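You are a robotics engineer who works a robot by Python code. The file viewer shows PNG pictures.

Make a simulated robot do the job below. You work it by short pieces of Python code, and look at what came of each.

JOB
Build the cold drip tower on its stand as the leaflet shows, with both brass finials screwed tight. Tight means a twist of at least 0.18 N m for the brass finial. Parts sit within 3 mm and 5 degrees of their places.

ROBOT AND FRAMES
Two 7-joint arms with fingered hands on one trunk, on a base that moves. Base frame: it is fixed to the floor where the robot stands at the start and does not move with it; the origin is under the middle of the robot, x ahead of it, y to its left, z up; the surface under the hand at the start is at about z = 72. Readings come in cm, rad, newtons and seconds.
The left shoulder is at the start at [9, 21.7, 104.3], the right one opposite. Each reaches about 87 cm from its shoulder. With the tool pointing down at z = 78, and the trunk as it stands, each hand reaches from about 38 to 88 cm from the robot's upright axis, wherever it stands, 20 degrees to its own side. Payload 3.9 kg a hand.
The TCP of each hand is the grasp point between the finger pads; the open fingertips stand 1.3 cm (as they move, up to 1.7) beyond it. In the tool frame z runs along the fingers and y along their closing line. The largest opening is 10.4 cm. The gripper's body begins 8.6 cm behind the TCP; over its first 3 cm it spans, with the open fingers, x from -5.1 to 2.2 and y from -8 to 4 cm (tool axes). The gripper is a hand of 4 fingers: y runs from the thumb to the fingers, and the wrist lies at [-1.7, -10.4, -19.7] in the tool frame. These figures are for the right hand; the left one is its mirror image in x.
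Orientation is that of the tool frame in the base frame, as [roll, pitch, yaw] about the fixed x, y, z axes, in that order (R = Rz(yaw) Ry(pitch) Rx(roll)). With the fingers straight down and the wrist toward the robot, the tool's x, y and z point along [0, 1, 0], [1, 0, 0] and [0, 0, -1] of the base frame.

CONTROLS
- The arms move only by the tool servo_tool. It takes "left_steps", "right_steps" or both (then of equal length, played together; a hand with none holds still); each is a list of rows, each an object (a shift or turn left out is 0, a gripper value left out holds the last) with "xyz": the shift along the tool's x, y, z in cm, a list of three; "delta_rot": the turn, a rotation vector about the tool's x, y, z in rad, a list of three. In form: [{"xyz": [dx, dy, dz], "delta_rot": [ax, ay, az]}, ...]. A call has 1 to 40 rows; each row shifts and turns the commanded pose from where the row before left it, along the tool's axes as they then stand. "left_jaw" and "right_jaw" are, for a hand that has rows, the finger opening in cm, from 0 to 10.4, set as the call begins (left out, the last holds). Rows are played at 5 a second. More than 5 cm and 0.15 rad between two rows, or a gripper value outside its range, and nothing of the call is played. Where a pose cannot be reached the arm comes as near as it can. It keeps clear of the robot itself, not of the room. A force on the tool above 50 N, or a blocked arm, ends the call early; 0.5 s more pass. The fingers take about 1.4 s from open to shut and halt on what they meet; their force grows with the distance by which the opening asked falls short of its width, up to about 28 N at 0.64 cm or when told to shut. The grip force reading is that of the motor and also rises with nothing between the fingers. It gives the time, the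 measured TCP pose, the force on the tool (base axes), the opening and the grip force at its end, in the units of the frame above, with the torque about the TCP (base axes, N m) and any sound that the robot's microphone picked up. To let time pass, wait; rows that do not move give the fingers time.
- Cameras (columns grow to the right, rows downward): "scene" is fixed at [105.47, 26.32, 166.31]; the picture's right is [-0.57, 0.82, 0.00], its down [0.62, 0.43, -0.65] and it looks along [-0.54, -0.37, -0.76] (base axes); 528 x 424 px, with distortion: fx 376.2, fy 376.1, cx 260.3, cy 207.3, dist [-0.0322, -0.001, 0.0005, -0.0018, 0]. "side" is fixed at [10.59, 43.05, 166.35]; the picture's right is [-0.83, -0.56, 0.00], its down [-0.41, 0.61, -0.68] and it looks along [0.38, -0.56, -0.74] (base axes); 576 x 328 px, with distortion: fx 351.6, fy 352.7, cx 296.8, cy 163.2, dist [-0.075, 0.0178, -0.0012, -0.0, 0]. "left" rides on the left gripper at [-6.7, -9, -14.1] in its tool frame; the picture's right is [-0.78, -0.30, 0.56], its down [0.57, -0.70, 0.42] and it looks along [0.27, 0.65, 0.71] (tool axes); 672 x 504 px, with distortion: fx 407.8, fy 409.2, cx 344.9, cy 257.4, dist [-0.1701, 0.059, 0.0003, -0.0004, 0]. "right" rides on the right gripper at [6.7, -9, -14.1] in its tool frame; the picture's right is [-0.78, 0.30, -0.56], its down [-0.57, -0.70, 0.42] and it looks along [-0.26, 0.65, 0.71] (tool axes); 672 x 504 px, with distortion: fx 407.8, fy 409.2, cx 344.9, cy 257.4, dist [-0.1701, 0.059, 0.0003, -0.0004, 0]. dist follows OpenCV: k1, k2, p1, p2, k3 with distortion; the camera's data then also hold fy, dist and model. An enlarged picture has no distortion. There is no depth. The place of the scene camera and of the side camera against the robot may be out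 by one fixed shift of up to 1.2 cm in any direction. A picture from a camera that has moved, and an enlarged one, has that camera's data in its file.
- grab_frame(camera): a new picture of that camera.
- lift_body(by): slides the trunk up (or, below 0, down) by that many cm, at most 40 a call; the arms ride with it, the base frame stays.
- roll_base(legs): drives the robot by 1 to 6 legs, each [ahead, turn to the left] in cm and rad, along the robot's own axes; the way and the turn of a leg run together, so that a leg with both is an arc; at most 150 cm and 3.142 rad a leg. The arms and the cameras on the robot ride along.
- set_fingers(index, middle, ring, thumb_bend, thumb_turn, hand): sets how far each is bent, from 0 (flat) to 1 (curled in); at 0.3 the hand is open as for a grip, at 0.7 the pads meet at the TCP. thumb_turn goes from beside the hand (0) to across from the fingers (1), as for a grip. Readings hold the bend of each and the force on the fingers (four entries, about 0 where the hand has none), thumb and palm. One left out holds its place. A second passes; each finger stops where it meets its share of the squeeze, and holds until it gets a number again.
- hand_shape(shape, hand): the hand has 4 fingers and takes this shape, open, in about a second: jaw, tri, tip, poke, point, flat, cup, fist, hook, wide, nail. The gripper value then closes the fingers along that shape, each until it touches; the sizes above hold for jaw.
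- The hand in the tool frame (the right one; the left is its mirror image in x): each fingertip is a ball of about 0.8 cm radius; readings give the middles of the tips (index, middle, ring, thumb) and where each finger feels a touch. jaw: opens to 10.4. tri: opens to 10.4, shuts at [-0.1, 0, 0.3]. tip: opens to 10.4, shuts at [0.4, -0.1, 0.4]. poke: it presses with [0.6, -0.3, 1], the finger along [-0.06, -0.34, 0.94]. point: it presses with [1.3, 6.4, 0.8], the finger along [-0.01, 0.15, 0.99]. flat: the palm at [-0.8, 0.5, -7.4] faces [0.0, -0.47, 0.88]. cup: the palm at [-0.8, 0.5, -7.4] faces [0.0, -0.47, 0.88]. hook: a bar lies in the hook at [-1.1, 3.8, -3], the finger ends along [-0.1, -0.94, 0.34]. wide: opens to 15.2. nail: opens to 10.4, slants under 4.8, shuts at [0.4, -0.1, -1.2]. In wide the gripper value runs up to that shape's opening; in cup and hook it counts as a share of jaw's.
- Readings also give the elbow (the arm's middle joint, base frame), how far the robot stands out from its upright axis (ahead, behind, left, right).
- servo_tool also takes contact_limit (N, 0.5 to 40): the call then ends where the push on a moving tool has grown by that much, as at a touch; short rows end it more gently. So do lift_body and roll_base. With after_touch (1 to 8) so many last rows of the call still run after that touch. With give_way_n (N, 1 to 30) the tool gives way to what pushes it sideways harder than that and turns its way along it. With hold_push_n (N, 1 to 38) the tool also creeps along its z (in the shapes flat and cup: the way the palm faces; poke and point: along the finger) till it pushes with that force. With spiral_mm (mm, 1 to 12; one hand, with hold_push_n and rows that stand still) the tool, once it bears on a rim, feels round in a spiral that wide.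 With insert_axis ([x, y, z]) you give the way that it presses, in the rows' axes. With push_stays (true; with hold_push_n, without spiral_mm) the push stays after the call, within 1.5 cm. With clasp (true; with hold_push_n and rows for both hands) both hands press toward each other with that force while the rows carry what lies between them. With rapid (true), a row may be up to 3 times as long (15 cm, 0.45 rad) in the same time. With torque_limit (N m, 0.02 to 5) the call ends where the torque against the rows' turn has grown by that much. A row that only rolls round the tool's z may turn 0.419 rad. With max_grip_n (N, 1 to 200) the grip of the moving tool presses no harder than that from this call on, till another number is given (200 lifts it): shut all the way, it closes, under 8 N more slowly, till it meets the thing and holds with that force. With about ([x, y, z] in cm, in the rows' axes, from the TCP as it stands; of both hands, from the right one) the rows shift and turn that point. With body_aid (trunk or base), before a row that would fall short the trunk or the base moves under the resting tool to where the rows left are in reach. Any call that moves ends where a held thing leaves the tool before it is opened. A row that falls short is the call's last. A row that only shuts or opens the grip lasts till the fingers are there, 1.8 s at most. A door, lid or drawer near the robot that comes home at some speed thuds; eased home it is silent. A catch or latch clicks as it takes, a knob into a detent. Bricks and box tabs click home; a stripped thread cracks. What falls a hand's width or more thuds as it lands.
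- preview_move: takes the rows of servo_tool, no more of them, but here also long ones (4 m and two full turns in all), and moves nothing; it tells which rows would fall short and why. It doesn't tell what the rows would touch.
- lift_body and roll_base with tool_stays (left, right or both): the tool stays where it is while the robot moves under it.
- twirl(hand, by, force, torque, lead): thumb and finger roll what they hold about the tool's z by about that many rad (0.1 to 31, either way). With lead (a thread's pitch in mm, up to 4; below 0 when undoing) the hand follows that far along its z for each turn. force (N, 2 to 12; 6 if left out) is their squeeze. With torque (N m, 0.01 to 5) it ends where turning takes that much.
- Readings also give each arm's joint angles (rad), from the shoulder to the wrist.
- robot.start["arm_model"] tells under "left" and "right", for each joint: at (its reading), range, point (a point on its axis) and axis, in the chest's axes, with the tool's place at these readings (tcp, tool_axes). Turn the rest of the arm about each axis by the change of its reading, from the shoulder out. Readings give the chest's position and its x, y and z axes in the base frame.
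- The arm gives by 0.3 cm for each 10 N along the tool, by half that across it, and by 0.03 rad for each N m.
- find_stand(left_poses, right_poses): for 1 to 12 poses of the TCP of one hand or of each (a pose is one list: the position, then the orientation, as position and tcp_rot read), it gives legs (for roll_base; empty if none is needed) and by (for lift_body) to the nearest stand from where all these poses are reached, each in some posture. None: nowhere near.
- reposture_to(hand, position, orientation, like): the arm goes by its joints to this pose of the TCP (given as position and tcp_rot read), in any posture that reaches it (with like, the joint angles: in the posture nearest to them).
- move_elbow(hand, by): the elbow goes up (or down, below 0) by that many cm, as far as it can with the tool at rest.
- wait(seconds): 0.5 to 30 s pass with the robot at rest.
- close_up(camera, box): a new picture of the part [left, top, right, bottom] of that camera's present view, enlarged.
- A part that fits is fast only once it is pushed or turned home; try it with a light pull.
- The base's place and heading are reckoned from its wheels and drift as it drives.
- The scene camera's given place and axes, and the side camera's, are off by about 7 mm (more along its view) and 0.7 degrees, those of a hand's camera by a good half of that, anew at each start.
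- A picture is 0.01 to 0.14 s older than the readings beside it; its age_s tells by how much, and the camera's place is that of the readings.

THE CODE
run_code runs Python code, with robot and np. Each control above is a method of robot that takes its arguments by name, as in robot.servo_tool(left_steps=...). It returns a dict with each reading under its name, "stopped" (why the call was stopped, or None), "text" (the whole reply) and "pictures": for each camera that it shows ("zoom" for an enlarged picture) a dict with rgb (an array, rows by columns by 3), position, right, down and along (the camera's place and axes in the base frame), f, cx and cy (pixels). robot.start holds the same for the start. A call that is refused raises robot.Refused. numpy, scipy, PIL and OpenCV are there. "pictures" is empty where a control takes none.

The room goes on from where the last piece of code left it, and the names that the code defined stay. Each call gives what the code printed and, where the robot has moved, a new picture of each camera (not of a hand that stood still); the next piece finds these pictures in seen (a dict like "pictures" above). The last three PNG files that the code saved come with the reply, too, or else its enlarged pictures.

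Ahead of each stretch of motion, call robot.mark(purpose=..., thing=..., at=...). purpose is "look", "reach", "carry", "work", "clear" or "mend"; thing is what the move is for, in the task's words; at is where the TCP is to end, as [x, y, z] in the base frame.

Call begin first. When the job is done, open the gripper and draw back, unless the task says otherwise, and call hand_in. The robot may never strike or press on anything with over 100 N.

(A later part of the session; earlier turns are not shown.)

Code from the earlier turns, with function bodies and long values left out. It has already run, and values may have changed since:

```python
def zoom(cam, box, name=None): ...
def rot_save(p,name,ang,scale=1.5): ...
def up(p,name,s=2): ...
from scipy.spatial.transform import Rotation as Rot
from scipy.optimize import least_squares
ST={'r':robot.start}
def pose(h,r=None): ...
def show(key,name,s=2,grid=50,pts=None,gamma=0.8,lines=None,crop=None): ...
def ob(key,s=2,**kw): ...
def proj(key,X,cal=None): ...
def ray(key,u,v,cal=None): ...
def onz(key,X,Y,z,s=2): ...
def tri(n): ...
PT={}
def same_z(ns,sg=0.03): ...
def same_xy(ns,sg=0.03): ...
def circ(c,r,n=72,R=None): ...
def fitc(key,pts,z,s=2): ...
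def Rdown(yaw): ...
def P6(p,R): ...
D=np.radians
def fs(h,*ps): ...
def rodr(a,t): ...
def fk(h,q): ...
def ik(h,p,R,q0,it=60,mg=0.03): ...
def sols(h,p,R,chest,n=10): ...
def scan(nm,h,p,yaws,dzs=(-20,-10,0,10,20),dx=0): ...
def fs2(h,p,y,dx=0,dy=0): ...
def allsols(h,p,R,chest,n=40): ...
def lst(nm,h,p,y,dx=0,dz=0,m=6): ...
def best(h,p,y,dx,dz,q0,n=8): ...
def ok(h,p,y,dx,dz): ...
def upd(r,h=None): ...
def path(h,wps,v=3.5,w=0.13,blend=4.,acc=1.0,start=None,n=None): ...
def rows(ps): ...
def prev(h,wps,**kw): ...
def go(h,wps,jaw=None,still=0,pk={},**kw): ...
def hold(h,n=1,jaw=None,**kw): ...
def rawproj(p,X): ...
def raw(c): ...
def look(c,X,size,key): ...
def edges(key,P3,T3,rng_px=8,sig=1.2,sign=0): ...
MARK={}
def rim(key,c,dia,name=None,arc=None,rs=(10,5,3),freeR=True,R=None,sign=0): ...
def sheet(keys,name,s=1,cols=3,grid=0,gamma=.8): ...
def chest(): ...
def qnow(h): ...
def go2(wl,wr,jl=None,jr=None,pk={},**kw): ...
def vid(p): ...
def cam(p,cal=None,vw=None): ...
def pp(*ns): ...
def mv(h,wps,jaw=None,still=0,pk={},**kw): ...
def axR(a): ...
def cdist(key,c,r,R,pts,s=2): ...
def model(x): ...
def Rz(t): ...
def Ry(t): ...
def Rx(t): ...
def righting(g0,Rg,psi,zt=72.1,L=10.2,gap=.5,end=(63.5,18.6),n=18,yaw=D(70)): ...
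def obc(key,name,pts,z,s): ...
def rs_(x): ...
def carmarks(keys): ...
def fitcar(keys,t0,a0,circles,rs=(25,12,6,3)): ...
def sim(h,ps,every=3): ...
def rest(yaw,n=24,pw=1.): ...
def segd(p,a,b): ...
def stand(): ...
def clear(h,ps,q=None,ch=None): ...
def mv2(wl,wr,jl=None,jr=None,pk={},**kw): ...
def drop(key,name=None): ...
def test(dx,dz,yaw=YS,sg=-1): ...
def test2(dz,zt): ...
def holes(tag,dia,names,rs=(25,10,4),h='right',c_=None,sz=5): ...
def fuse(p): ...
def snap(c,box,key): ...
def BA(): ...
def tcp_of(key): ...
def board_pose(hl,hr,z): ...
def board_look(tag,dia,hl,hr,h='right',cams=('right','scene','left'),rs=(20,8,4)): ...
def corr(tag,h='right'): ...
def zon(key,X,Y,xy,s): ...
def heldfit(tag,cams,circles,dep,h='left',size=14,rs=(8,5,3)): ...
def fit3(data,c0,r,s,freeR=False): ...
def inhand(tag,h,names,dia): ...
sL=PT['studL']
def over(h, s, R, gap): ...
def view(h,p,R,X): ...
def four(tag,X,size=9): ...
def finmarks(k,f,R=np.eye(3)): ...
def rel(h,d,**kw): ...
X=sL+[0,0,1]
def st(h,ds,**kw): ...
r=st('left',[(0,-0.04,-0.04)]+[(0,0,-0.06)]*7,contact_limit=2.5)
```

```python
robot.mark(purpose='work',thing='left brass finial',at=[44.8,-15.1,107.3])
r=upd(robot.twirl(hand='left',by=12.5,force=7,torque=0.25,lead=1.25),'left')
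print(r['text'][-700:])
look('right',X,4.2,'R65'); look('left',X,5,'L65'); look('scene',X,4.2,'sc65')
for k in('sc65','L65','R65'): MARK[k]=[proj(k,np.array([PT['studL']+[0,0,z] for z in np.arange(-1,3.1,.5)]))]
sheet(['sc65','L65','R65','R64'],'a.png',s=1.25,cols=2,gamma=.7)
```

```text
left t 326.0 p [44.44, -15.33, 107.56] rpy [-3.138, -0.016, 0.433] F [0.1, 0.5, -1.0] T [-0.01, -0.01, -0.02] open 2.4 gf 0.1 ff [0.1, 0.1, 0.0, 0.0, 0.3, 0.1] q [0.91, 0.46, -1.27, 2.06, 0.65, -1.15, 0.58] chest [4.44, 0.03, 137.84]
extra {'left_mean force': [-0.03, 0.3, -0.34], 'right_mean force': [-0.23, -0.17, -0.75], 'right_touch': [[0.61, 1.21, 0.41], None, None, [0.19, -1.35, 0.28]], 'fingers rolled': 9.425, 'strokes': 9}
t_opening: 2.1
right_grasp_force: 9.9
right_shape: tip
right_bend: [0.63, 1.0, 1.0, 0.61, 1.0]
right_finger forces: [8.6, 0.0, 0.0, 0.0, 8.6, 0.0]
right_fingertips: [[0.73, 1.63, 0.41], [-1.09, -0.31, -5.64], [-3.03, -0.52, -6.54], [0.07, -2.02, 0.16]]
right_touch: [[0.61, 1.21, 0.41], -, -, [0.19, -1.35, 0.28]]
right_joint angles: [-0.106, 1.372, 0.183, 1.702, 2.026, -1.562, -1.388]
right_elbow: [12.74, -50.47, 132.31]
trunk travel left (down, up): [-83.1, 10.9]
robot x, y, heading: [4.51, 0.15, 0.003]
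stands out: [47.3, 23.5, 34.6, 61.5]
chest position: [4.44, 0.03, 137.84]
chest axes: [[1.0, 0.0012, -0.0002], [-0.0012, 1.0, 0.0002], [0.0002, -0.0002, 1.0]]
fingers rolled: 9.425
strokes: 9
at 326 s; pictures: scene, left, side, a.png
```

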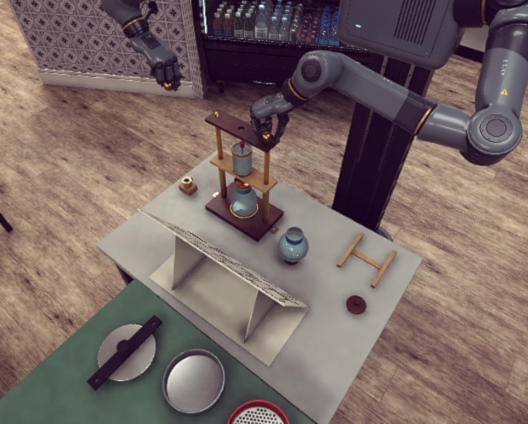

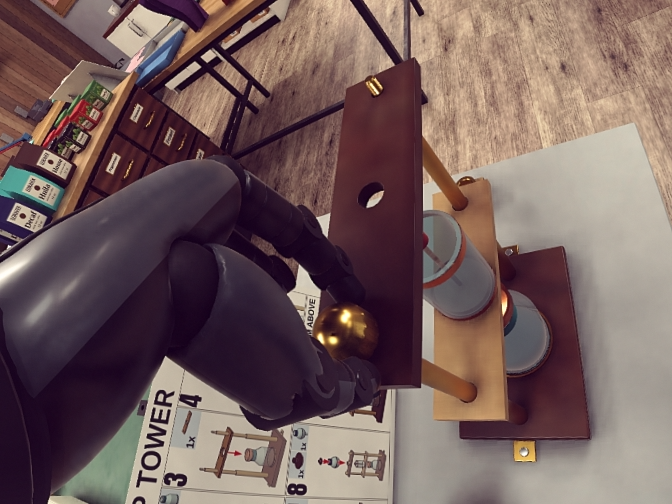

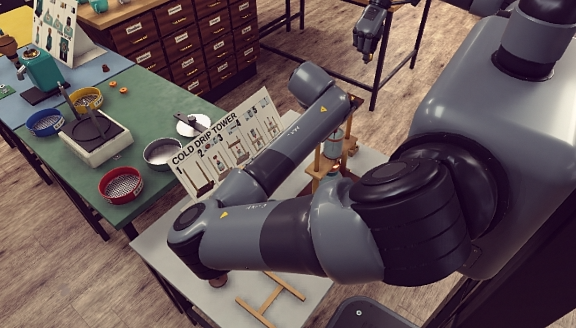

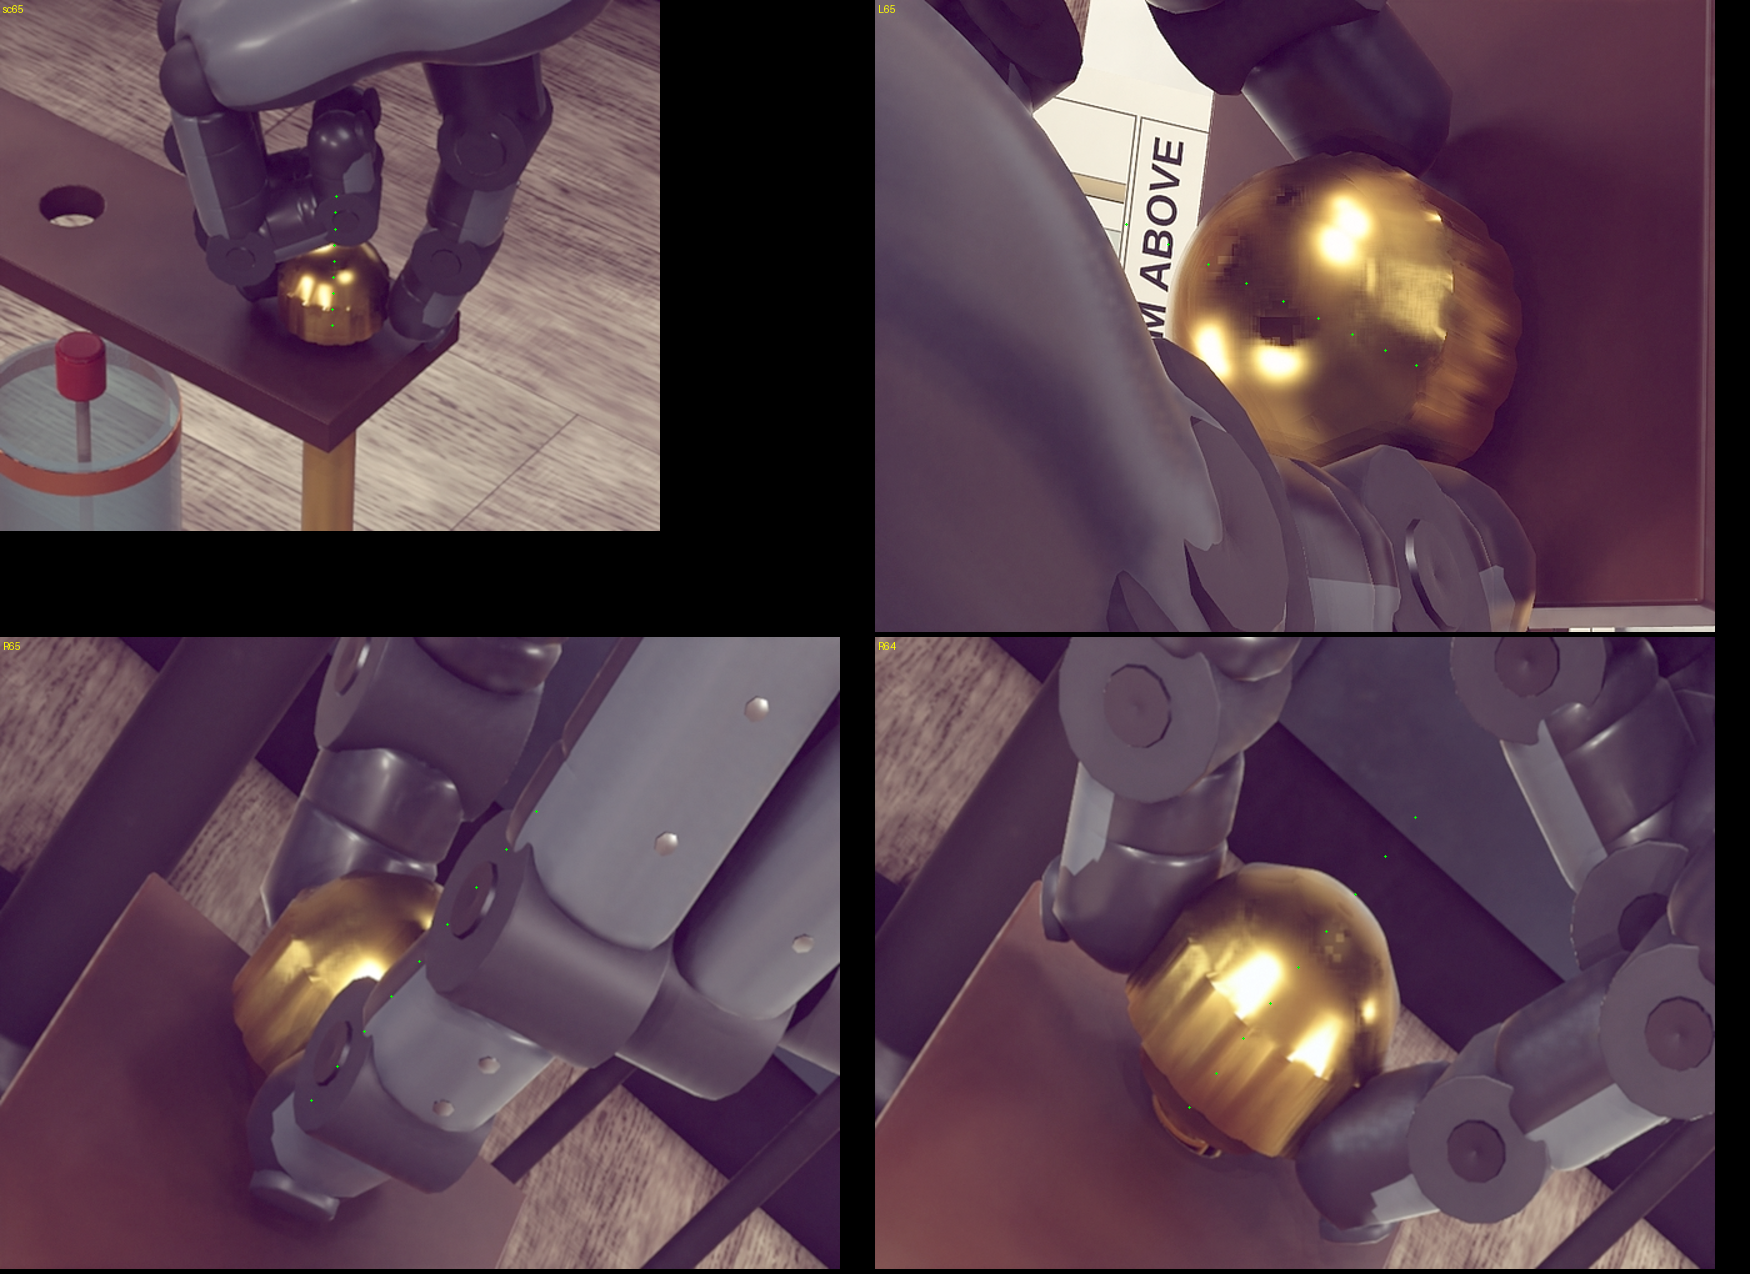

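```python
r=upd(robot.twirl(hand='left',by=20,force=7,torque=0.25,lead=1.25),'left')
print(r['text'][-300:])
look('right',X,4.2,'R66'); look('left',X,5,'L66'); look('scene',X,4.2,'sc66')
for k in('sc66','L66','R66'): MARK[k]=[proj(k,np.array([PT['studL']+[0,0,z] for z in np.arange(-1,3.1,.5)]))]
sheet(['sc66','L66','R66','sc65'],'a.png',s=1.25,cols=2,gamma=.7)
```

```text
left t 388.1 p [45.83, -15.39, 107.32] rpy [3.12, -0.013, -3.085] F [-0.2, -0.3, 0.4] T [-0.01, 0.03, -0.01] open 3.2 gf 0.0 ff [0.0, 0.1, 0.0, 0.0, 0.2, 0.0] q [1.54, -0.15, -1.48, 1.2, 1.59, -2.02, -3.01] chest [4.44, 0.0, 137.84]
extra {'left_mean force': [0.68, -0.83, -0.32], 'right_mean force': [-0.23, -0.08, -0.76], 'right_touch': [[0.63, 1.1, 0.38], None, None, [0.06, -1.35, 0.29]], 'fingers rolled': 12.584, 'strokes': 10}
12.74, -50.47, 132.31]
trunk travel left (down, up): [-83.1, 10.9]
robot x, y, heading: [4.51, 0.15, 0.003]
stands out: [50.7, 23.5, 30.2, 61.5]
chest position: [4.44, 0.0, 137.84]
chest axes: [[1.0, 0.0013, -0.0003], [-0.0013, 1.0, 0.0004], [0.0003, -0.0004, 1.0]]
fingers rolled: 12.584
strokes: 10
at 388 s; pictures: scene, left, side, a.png
```

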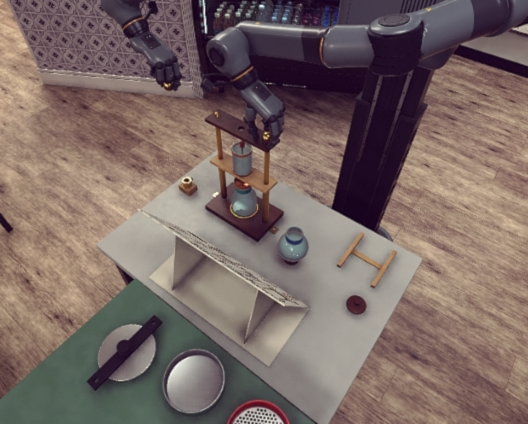

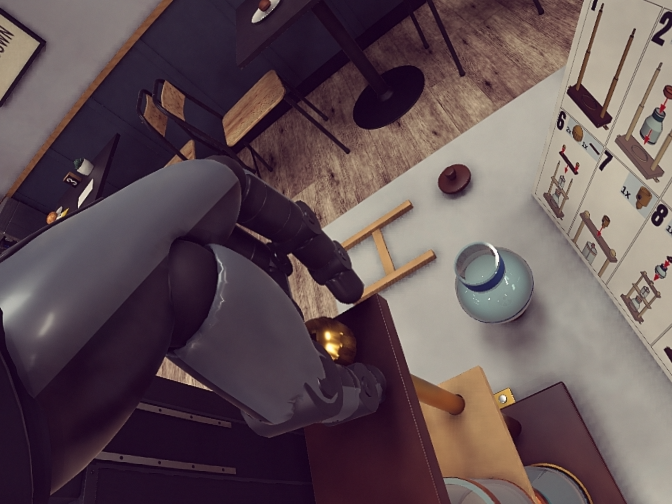

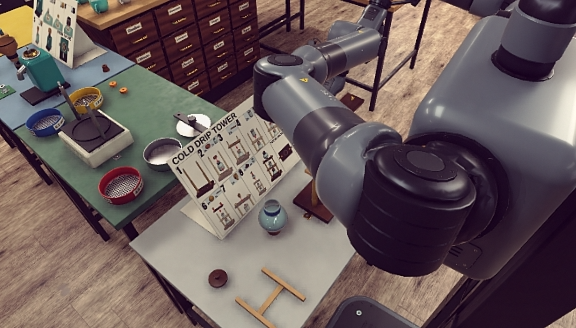

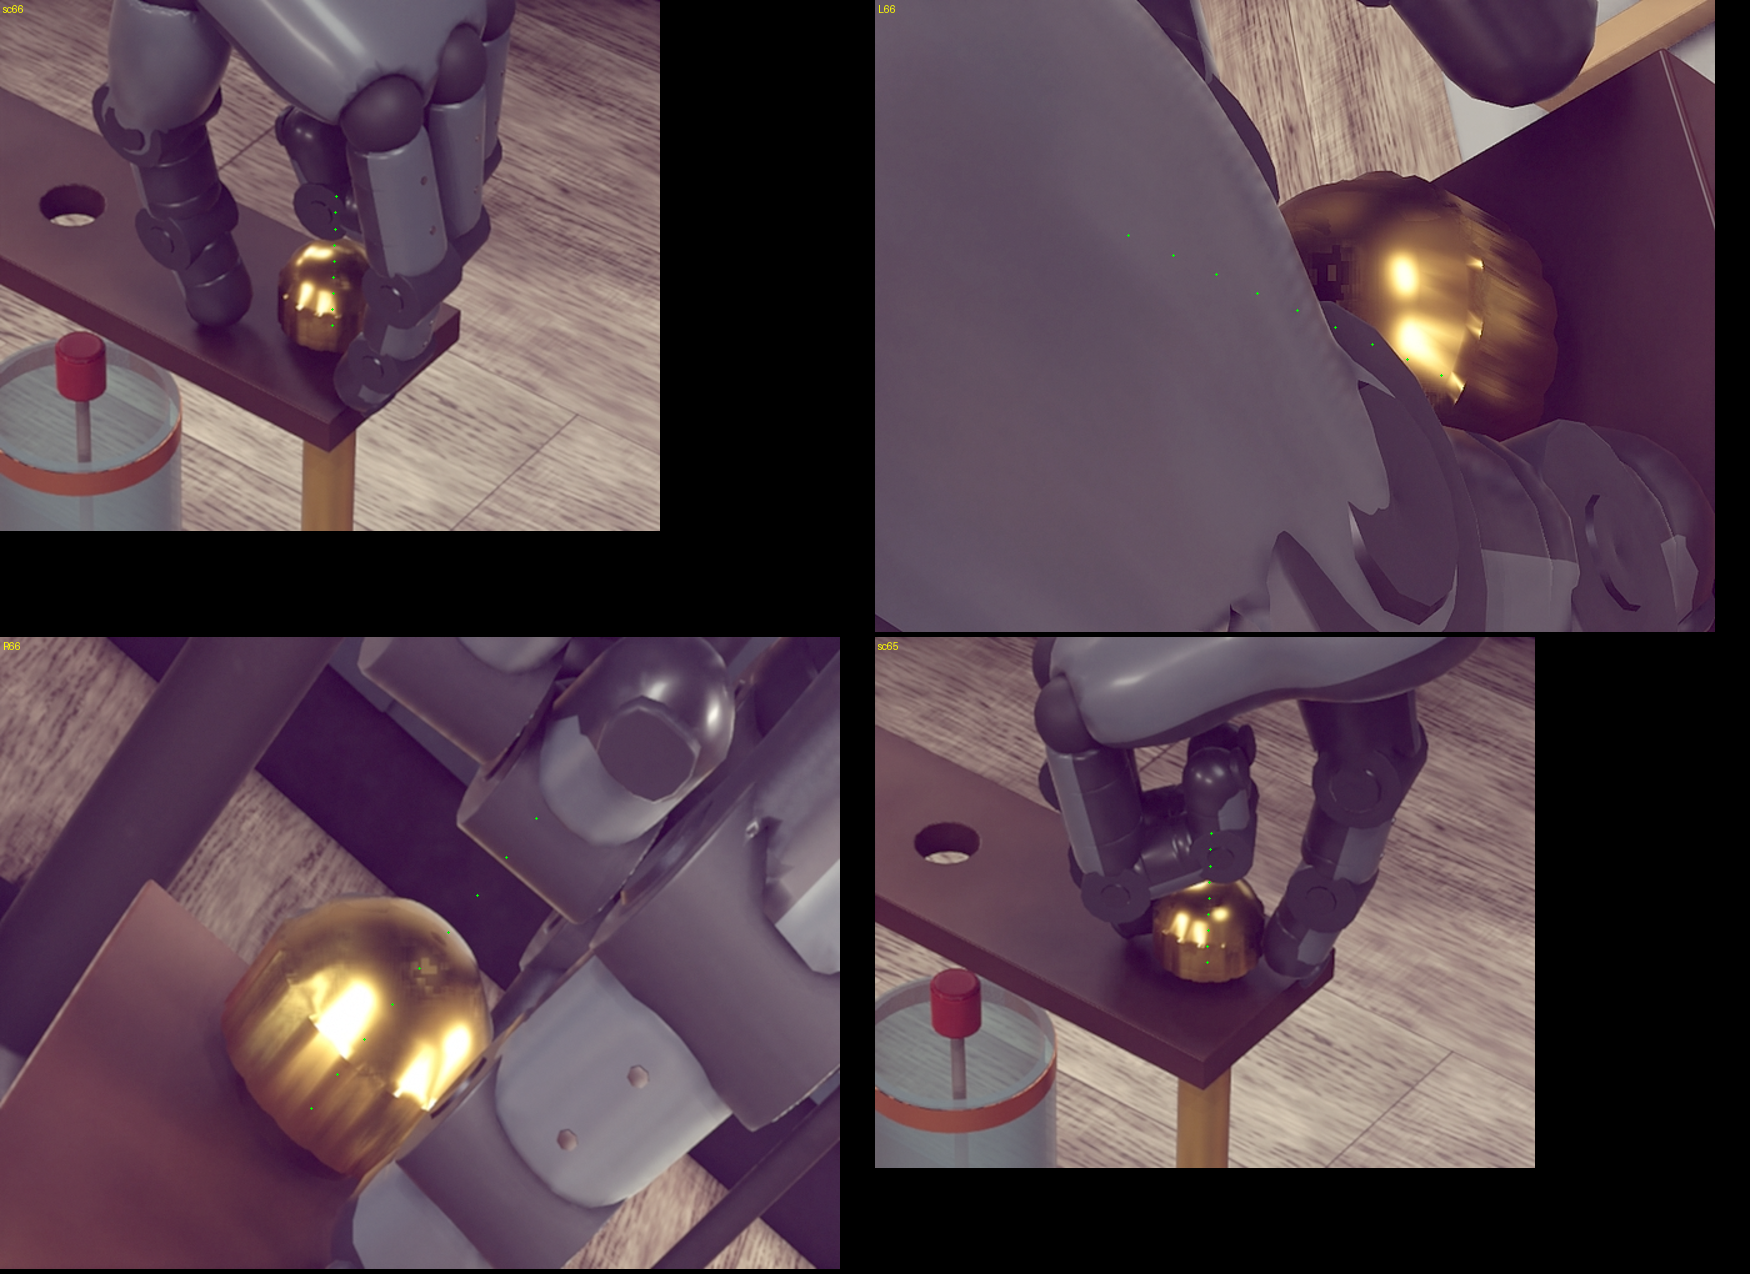

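```python
print(r['text'])
print(robot.preview_move(left_steps=[{'xyz':[0,0,0]}])['text'])
p,R=pose('left'); print(p,R, R.T@(PT['studL']-p))
print([np.round(p+R@np.array(t),2) for t in ST['r']['left_fingertips']])
```

```text
time_s: 388.1
left_position: [45.83, -15.39, 107.32]
left_tcp_rot: [3.12, -0.013, -3.085]
left_ft_force: [-0.2, -0.3, 0.4]
left_mean force: [0.68, -0.83, -0.32]
left_torque: [-0.01, 0.03, -0.01]
left_opening: 3.2
left_grasp_force: 0.0
left_shape: tip
left_bend: [0.58, 0.93, 0.95, 0.57, 1.0]
left_finger forces: [0.0, 0.1, 0.0, 0.0, 0.2, 0.0]
left_fingertips: [[-0.98, 2.29, 0.4], [1.04, -0.44, -4.59], [3.03, -0.68, -5.37], [0.02, -2.51, 0.26]]
left_joint angles: [1.543, -0.148, -1.48, 1.196, 1.59, -2.019, -3.007]
left_elbow: [38.62, 7.52, 135.09]
right_position: [46.76, -45.88, 112.0]
right_tcp_rot: [3.138, -0.001, 3.051]
right_ft_force: [-0.8, 0.0, -1.0]
right_mean force: [-0.23, -0.08, -0.76]
right_torque: [0.01, -0.02, -0.04]
right_opening: 2.23
right_grasp_force: 10.7
right_shape: tip
right_bend: [0.64, 1.0, 1.0, 0.61, 1.0]
right_finger forces: [8.9, 0.1, 0.1, 0.1, 8.9, 0.1]
right_fingertips: [[0.71, 1.64, 0.39], [-1.09, -0.31, -5.64], [-3.03, -0.52, -6.54], [-0.07, -1.95, 0.25]]
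right_touch: [[0.63, 1.1, 0.38], -, -, [0.06, -1.35, 0.29]]
right_joint angles: [-0.106, 1.372, 0.183, 1.702, 2.026, -1.562, -1.388]
right_elbow: [12.74, -50.47, 132.31]
trunk travel left (down, up): [-83.1, 10.9]
robot x, y, heading: [4.51, 0.15, 0.003]
stands out: [50.7, 23.5, 30.2, 61.5]
chest position: [4.44, 0.0, 137.84]
chest axes: [[1.0, 0.0013, -0.0003], [-0.0013, 1.0, 0.0004], [0.0003, -0.0004, 1.0]]
fingers rolled: 12.584
strokes: 10
every row is in reach
left fingertips at the last pose, as now bent (base frame): [[46.6, -13.1, 107.0], [44.8, -16.0, 112.0], [42.9, -16.4, 112.8], [46.0, -17.9, 107.0]]
[ 45.83 -15.39 107.32] [[-0.998 -0.056 -0.014]
 [-0.057  0.998  0.021]
 [ 0.013  0.022 -1.   ]] [1.282 0.022 0.095]
[array([ 46.67, -13.04, 106.96]), array([ 44.88, -15.98, 111.91]), array([ 42.92, -16.35, 112.71]), array([ 45.95, -17.89, 107.01])]
at 388 s; pictures: scene, side
```

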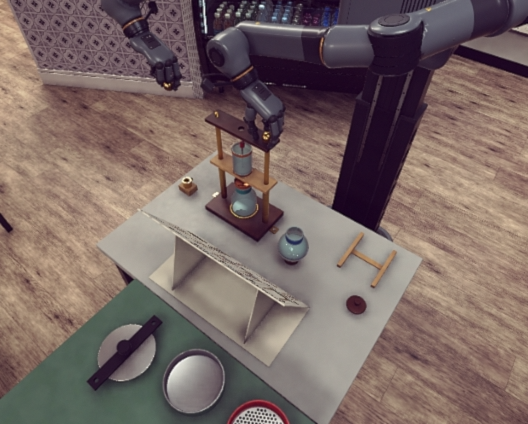

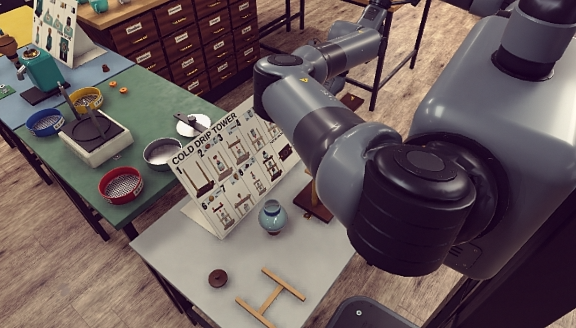

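```python
AX={'left':np.array([44.58,-15.48]),'right':PT['studR'][:2].copy()}
FO={'left':np.array([-0.39,-0.17,0]),'right':np.array([0.40,-0.1,0])}
def prof(S,v,acc):
    N=1
    f=lambda N:np.minimum(np.minimum((np.arange(N)+.7)*acc,(N-np.arange(N)-.3)*acc),v)
    while f(N).sum()<S: N+=1
    d=f(N); return np.cumsum(d)/d.sum()
def yawof(h):
    p,R=pose(h); return np.arctan2(R[1,1],R[0,1])
def spin(h,dy,z1,w=.14,acc=.05,lead_in=0.25,recenter=True,start=None):
    """turn the hand by dy (base yaw, + = counter-clockwise) about the finial's axis, ending at height z1"""
    p0,R0=start or pose(h); y0=np.arctan2(R0[1,1],R0[0,1]); out=[(p0,R0)]
    ax0=(p0+R0@FO[h])[:2]; E=Rot.from_matrix(R0@Rdown(y0).T).as_rotvec()
    for s in prof(abs(dy),w,acc):
        k=min(1,s/lead_in) if recenter else 0; k=k*k*(3-2*k)
        R=Rot.from_rotvec(E*(1-k)).as_matrix()@Rdown(y0+dy*s); a=ax0*(1-k)+AX[h]*k
        z=p0[2]+(z1-p0[2])*(k if recenter else s)
        out.append((np.r_[a-(R@FO[h])[:2],z],R))
    return out
ps=spin('left',D(255),107.6,w=.145); print(len(ps))
a=clear('left',ps); print(np.round(a[::2],2))
print(robot.preview_move(left_steps=rows(ps))['text'])
def knz(key,pts,s,r=1.41,c=None):
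    c=PT['studL'] if c is None else c
    f=lambda x:cdist(key,np.r_[c[:2],x[0]],r,np.eye(3),pts,s)
    S=least_squares(f,[106.7]); print(key,S.x,np.round(S.fun,1))
knz('R66',[(232,1062-637.5),(250,1095-637.5),(290,1143-637.5),(325,1168-637.5)],1.25)
knz('R64',[(1137-875,1022-637.5),(1170-875,1070-637.5),(1215-875,1117-637.5),(1260-875,1150-637.5)],1.25)
knz('sc66',[(300,344),(315,349),(330,351)],1.25); knz('sc64',[(310,335),(330,339),(360,336),(378,326)],1.25)
```

```text
35
min link-axis to post 18.8 max err 0.01 min|q6| 0.75 max q step 0.25 end q [ 1.05  0.3  -1.46  2.    0.39 -1.65  1.65] elbow [ 38.  23. 124.]
[[ 45.82 -15.4  107.32   1.56  -0.15  -1.49   1.18   1.62  -2.01  -2.98  38.2    7.15 135.14  18.83   0.01]
 [ 45.6  -15.49 107.36   1.55  -0.17  -1.46   1.09   1.71  -2.01  -2.83  37.88   6.66 135.    19.15   0.  ]
 [ 45.04 -15.59 107.45   1.53  -0.17  -1.4    1.03   1.79  -1.99  -2.59  37.99   7.01 134.53  20.12   0.  ]
 [ 44.49 -15.68 107.55   1.49  -0.12  -1.34   1.04   1.86  -1.94  -2.34  38.65   8.34 134.09  21.13   0.  ]
 [ 44.27 -15.77 107.6    1.45  -0.05  -1.3    1.09   1.92  -1.84  -2.1   39.51  10.33 133.62  21.07   0.  ]
 [ 44.36 -15.84 107.6    1.41   0.03  -1.27   1.16   1.96  -1.73  -1.86  40.35  12.82 133.1   21.07   0.  ]
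 [ 44.47 -15.89 107.6    1.37   0.13  -1.26   1.28   1.97  -1.57  -1.62  41.05  15.87 132.6   21.07   0.  ]
 [ 44.59 -15.91 107.6    1.33   0.24  -1.26   1.42   1.95  -1.4   -1.37  41.47  19.16 132.22  21.06   0.  ]
 [ 44.71 -15.89 107.6    1.3    0.34  -1.28   1.57   1.89  -1.21  -1.1   41.58  22.39 132.16  21.05   0.  ]
 [ 44.81 -15.84 107.6    1.29   0.44  -1.32   1.72   1.77  -1.01  -0.78  41.48  25.27 132.59  21.05   0.  ]
 [ 44.9  -15.76 107.6    1.3    0.53  -1.4    1.86   1.56  -0.83  -0.37  41.32  27.49 133.48  21.02   0.  ]
 [ 44.97 -15.65 107.6    1.3    0.58  -1.48   1.97   1.23  -0.75   0.12  41.03  28.95 133.7   20.89   0.  ]
 [ 45.   -15.54 107.6    1.23   0.58  -1.49   2.04   0.89  -0.83   0.58  40.39  29.68 131.82  20.77   0.  ]
 [ 45.   -15.42 107.6    1.15   0.55  -1.47   2.07   0.64  -1.01   0.92  39.71  29.35 129.39  20.73   0.  ]
 [ 44.97 -15.31 107.6    1.1    0.48  -1.47   2.08   0.49  -1.23   1.21  39.27  27.95 127.42  20.75   0.  ]
 [ 44.9  -15.2  107.6    1.07   0.39  -1.47   2.05   0.41  -1.46   1.46  38.92  25.73 125.8   20.81   0.  ]
 [ 44.84 -15.14 107.6    1.05   0.31  -1.46   2.01   0.39  -1.63   1.62  38.53  23.66 124.67  20.85   0.  ]]
every row is in reach
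left fingertips at the last pose, as now bent (base frame): [[46.9, -16.5, 107.3], [44.7, -14.0, 112.3], [44.8, -12.1, 113.1], [42.4, -14.6, 107.4]]
R66 [106.525] [ 1.   0.4 -1.2 -0.1]
R64 [107.058] [ 0.3  2.3  0.7 -3.3]
sc66 [106.582] [-0.  0.  0.]
sc64 [106.956] [ 0.6  0.1 -0.6 -0.2]
at 388 s; pictures: scene, side
```

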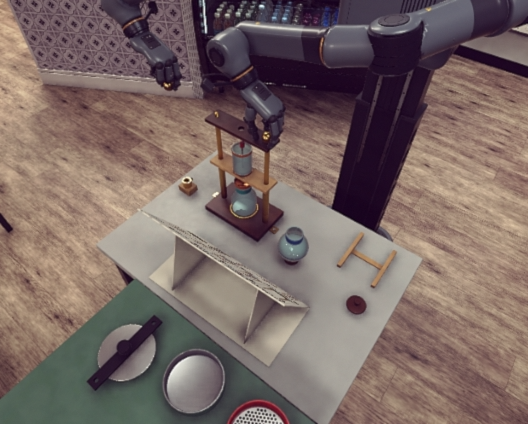

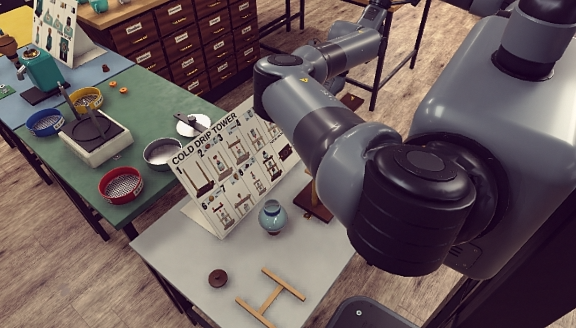

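```python
def play(h,ps,jaw=None,still=0,**kw):
    rw=rows(ps); t=robot.preview_move(**{h+'_steps':rw})['text']
    if not t.startswith('every row is in reach'): raise RuntimeError(t)
    a={h+'_steps':rw+[{'xyz':[0,0,0]}]*still}
    if jaw is not None: a[h+'_jaw']=jaw
    return upd(robot.servo_tool(**a,**kw),h)
robot.mark(purpose='work',thing='left brass finial',at=[44.8,-15.1,107.5])
r=play('left',spin('left',D(255),107.55,w=.145),jaw=4.2,contact_limit=6)
look('right',X,4.2,'R67'); look('left',X,5,'L67'); look('scene',X,4.2,'sc67')
for k in('sc67','L67','R67'): MARK[k]=[proj(k,np.array([PT['studL']+[0,0,z] for z in np.arange(-1,3.1,.5)]))]
sheet(['sc67','L67','R67'],'a.png',s=1.25,cols=2,gamma=.7)
```

```text
left t 395.4 p [44.87, -15.17, 107.59] rpy [3.139, -0.003, 1.371] F [0.8, 0.3, -1.2] T [0.04, -0.02, -0.03] open 4.1 gf 0.0 ff [0.0, 0.0, 0.0, 0.0, 0.0, 0.0] q [1.24, 0.34, -1.56, 2.03, 0.52, -1.58, 1.8] chest [4.46, 0.02, 137.72]
extra {'right_touch': [[0.68, 1.15, 0.36], None, None, [0.17, -1.36, 0.31]], "left joints allow a turn about the tool's z of": [1.396, -1.222]}
at 395 s; pictures: scene, left, side, a.png
```

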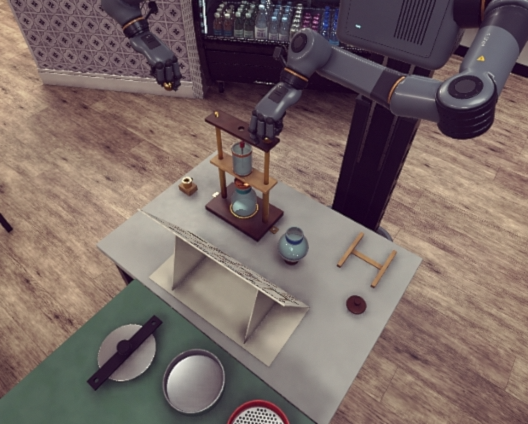

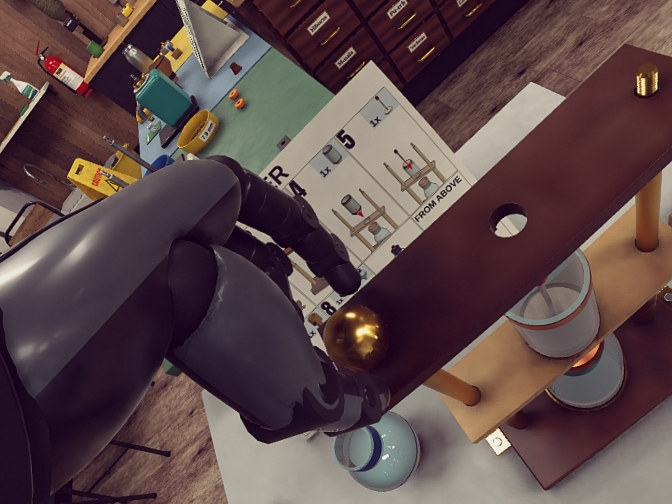

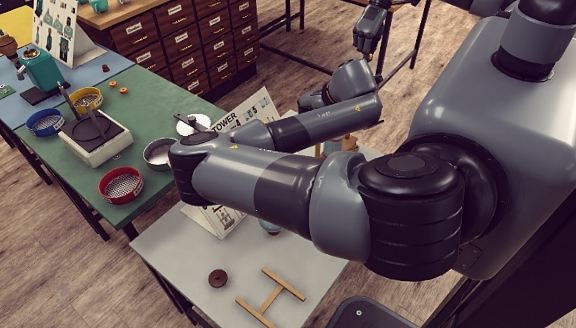

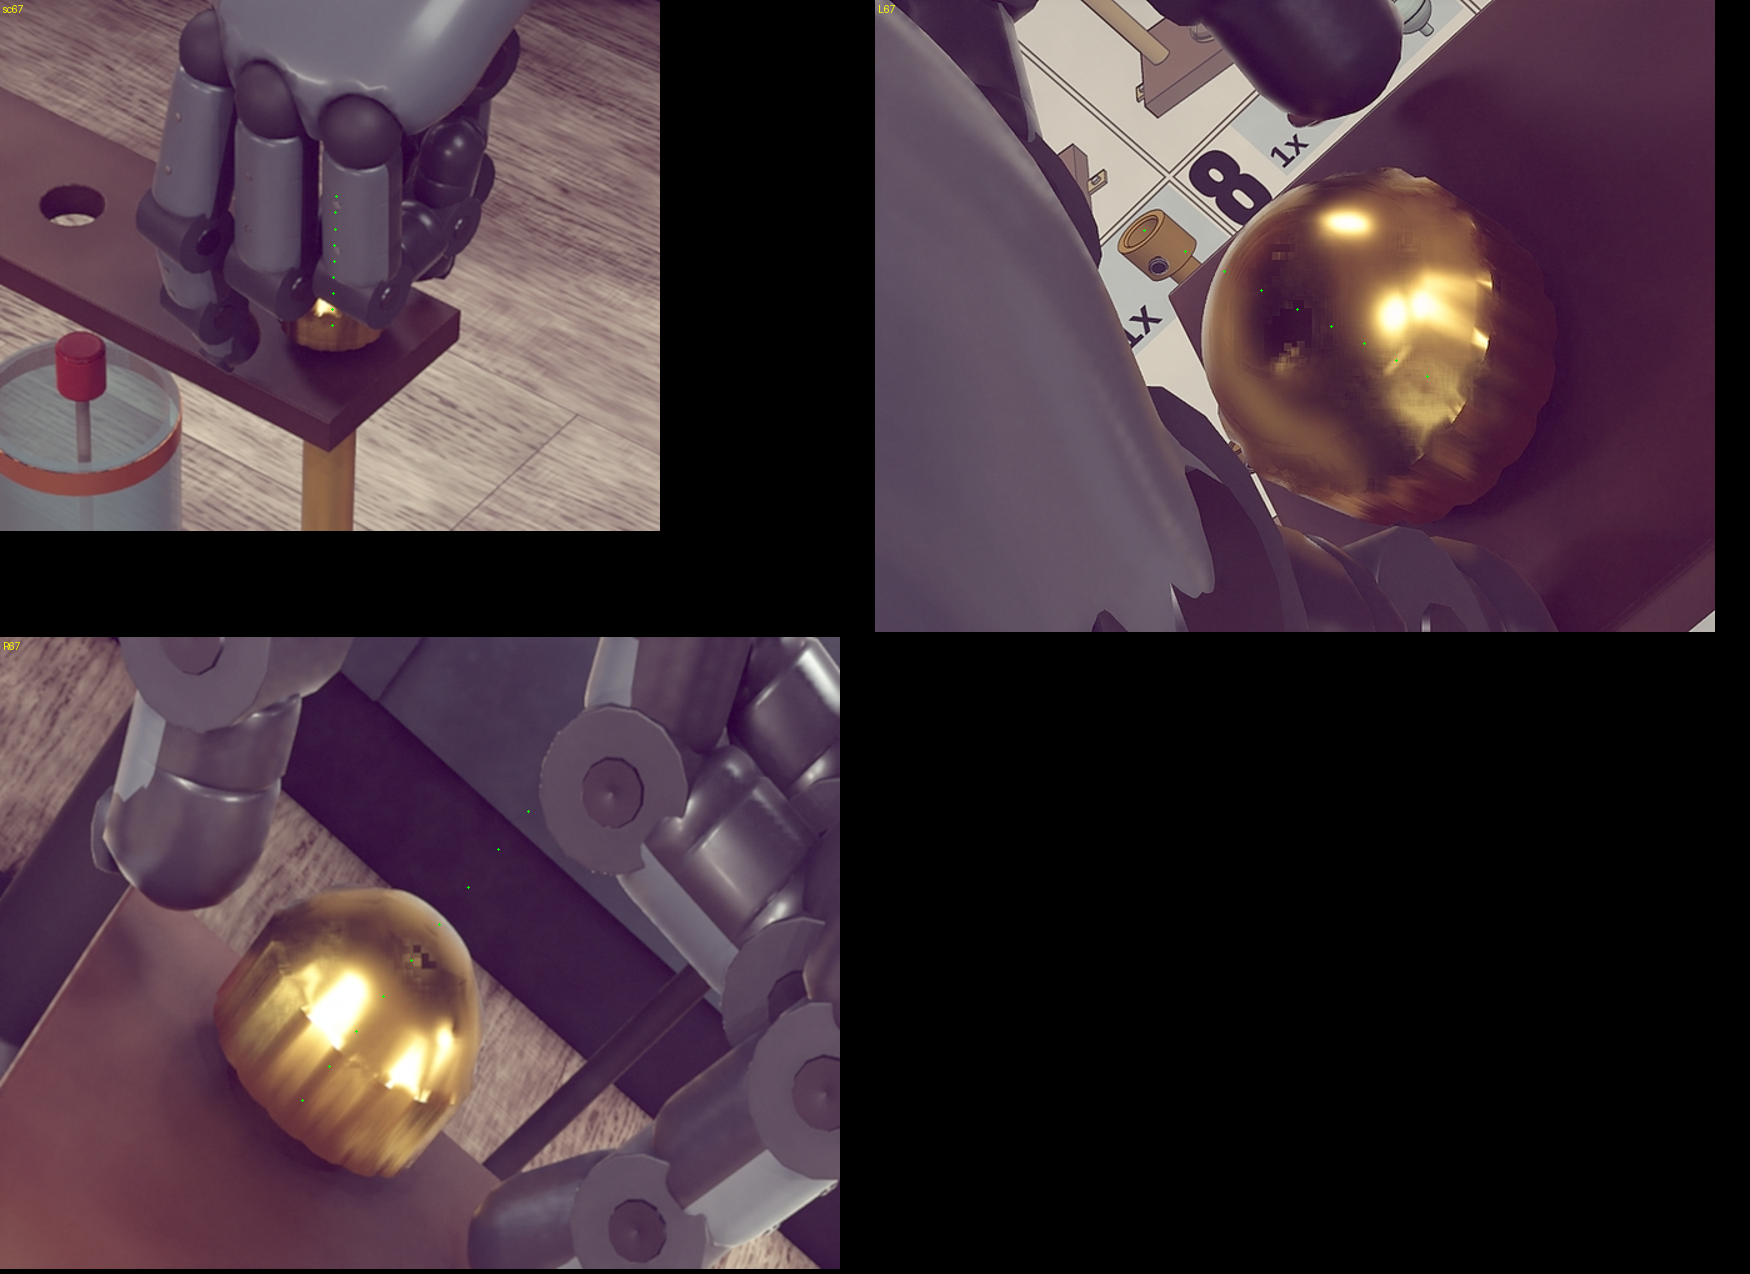

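```python
r=st('left',[(0,0,-0.07),(0,0,-0.07),(0,0,0),(0,0,0),(0,0,0)],left_jaw=0,max_grip_n=16)
def tq(h):
    s=ST['r']; p,R=pose(h); F=np.array(s[h+'_ft_force']); T=np.array(s[h+'_torque']); d=(R@FO[h])/100
    return round(float((T-np.cross(d,F))[2]),3)
print('axis torque',tq('left'))
F=np.array(r['left_ft_force'])
if np.linalg.norm(F)<8 and r['left_opening']>1.6:
    p,R=pose('left')
    r=play('left',spin('left',-2.7,p[2]-0.125*2.7/6.283,w=.09,acc=.03,recenter=False),torque_limit=0.24)
    print('axis torque',tq('left'),'yaw',np.degrees(yawof('left')))
look('right',X,4.2,'R68'); look('left',X,5,'L68'); look('scene',X,4.2,'sc68')
sheet(['sc68','L68','R68'],'a.png',s=1.25,cols=2,gamma=.7)
```

```text
left t 397.8 p [44.81, -15.34, 107.66] rpy [3.139, -0.003, 1.369] F [-1.4, -2.1, -0.7] T [0.03, 0.01, 0.05] open 2.2 gf 16.6 ff [13.9, 0.1, 0.0, 0.0, 14.8, 0.1] q [1.24, 0.34, -1.56, 2.03, 0.52, -1.58, 1.81] chest [4.46, -0.17, 137.79]
extra {'left_mean force': [-1.02, -2.49, 0.24], 'left_touch': [[-0.57, 1.17, 0.36], None, None, [0.11, -1.48, 0.16]], 'right_mean force': [0.23, -0.45, -0.85], 'right_touch': [[0.67, 1.21, 0.38], None, None, [0.25, -1.39, 0.27]], "left joints allow a turn about the tool's z of": [1.396, -1.222]}
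axis torque 0.05
left t 402.4 p [44.92, -15.45, 107.51] rpy [3.14, -0.004, 0.32] F [-0.2, -1.9, 0.7] T [-0.04, -0.02, 0.23] open 2.2 gf 16.2 ff [15.7, 0.0, 0.1, 0.0, 14.2, 0.1] q [1.41, 0.61, -1.65, 2.06, 0.84, -0.71, 0.8] chest [4.62, -0.0, 137.65]
STOPPED: stopped in row 14 (left hand): the torque grew by the amount asked; the commanded pose is now the measured one
extra {'left_touch': [[-0.81, 1.09, 0.4], None, None, [-0.01, -1.45, 0.22]], 'right_touch': [[0.71, 1.21, 0.41], None, None, [0.2, -1.41, 0.28]], "left joints allow a turn about the tool's z of": [0.349, -2.269], 'stopped in row 14 (left hand)': 'the torque grew by the amount asked; the commanded pose is now the measured one'}
axis torque 0.222 yaw -71.6657155644646
at 402 s; pictures: scene, left, side, a.png
```

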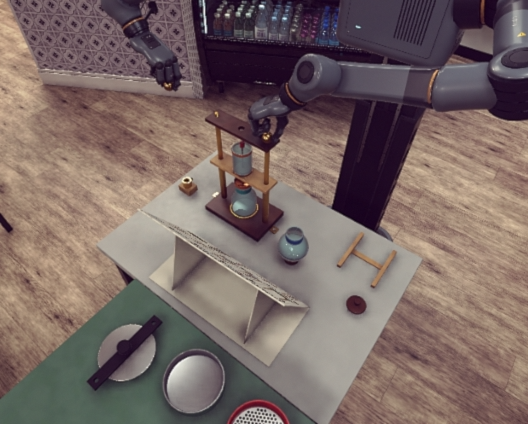

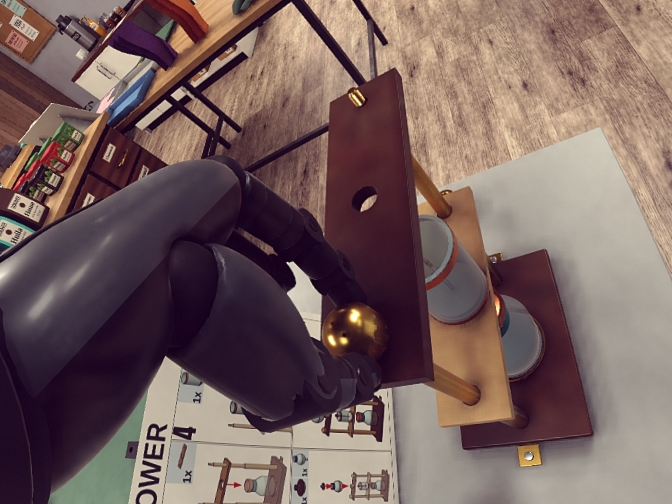

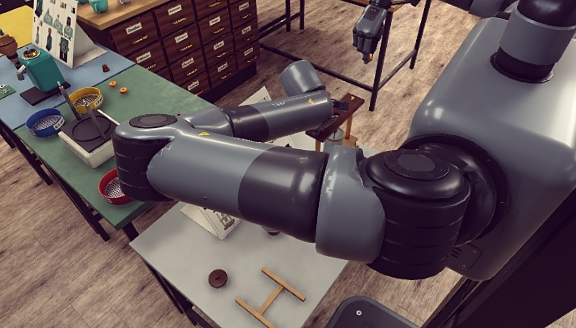

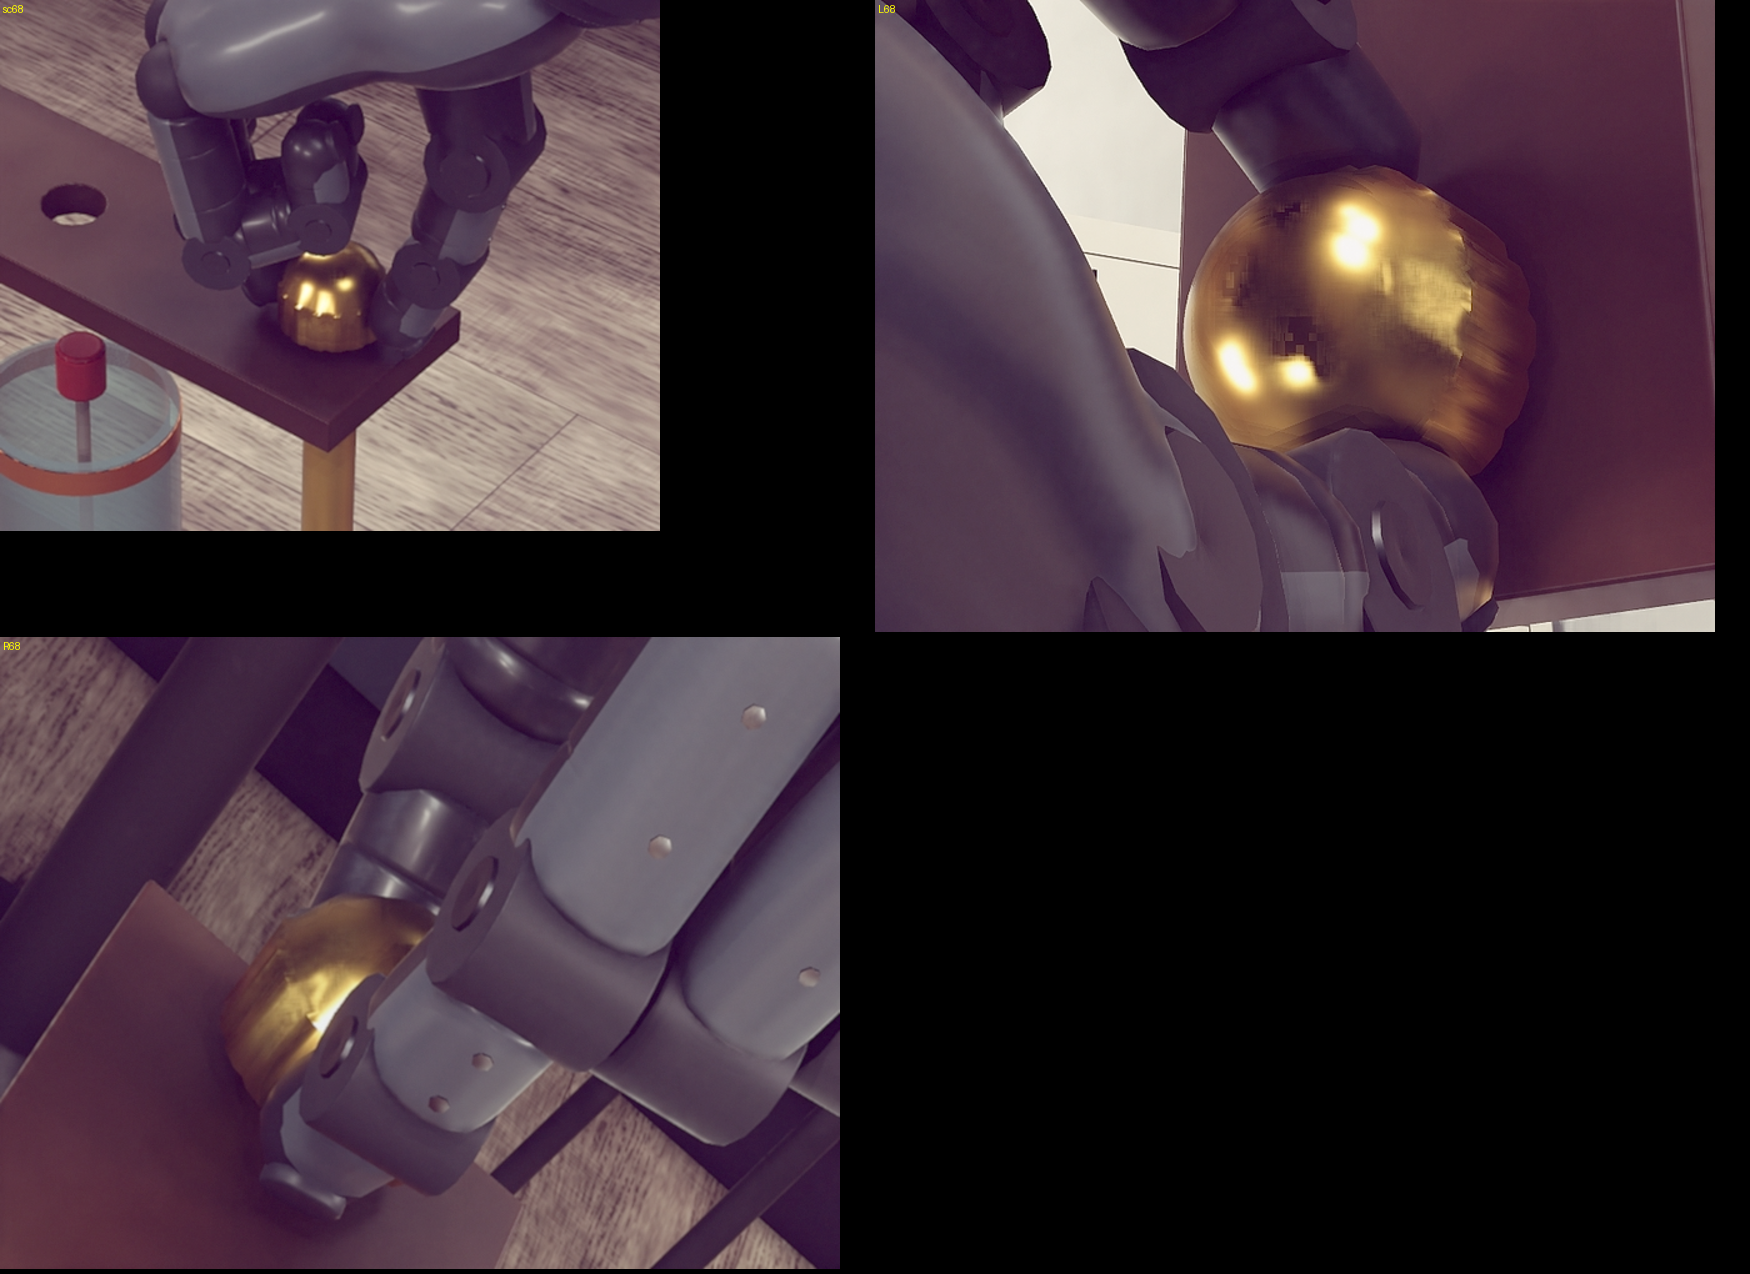

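```python
def tavg(h,n=8):
    T=[];F=[]
    for i in range(n):
        g=robot.grab_frame(camera=h)
        if h+'_torque' not in g: print(g.keys()); return
        T.append(g[h+'_torque']); F.append(g[h+'_ft_force'])
    T=np.array(T);F=np.array(F); p,R=pose(h); print(g['time_s'],'T',T.mean(0),T.std(0),'F',F.mean(0),'axis',(T.mean(0)-np.cross(R@FO[h]/100,F.mean(0)))[2])
tavg('left')
```

```text
dict_keys(['stopped', 'text', 'taken', 'pictures'])
at 402 s; pictures: none, as the robot has not moved
```

```python
for i in range(2):
    r=upd(robot.wait(seconds=0.5),'left'); print('axis',tq('left'))
```

```text
left t 402.9 p [44.92, -15.46, 107.51] rpy [3.14, -0.004, 0.32] F [0.5, -1.1, 1.1] T [-0.03, 0.02, 0.33] open 2.2 gf 15.9 ff [15.6, 0.1, 0.0, 0.1, 14.2, 0.0] q [1.41, 0.61, -1.65, 2.06, 0.84, -0.71, 0.8] chest [4.61, -0.02, 137.65]
extra {'left_mean force': [0.25, -1.39, 0.49], 'left_touch': [[-0.81, 1.11, 0.42], None, None, [0.0, -1.4, 0.26]], 'right_mean force': [0.04, -0.18, -0.78], 'right_touch': [[0.68, 1.16, 0.41], None, None, [0.19, -1.34, 0.31]]}
axis 0.326
left t 403.4 p [44.92, -15.46, 107.51] rpy [3.14, -0.004, 0.32] F [-0.2, -0.4, 0.5] T [-0.06, -0.03, 0.3] open 2.2 gf 15.9 ff [15.6, 0.0, 0.0, 0.0, 14.2, 0.0] q [1.41, 0.61, -1.65, 2.06, 0.84, -0.71, 0.8] chest [4.61, -0.02, 137.65]
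extra {'left_mean force': [0.08, -1.83, 0.3], 'left_touch': [[-0.77, 1.1, 0.41], None, None, [0.02, -1.35, 0.15]], 'right_mean force': [-0.43, -0.07, -0.58], 'right_touch': [[0.71, 1.19, 0.38], None, None, [0.22, -1.42, 0.26]]}
axis 0.298
at 403 s; pictures: scene, side
```

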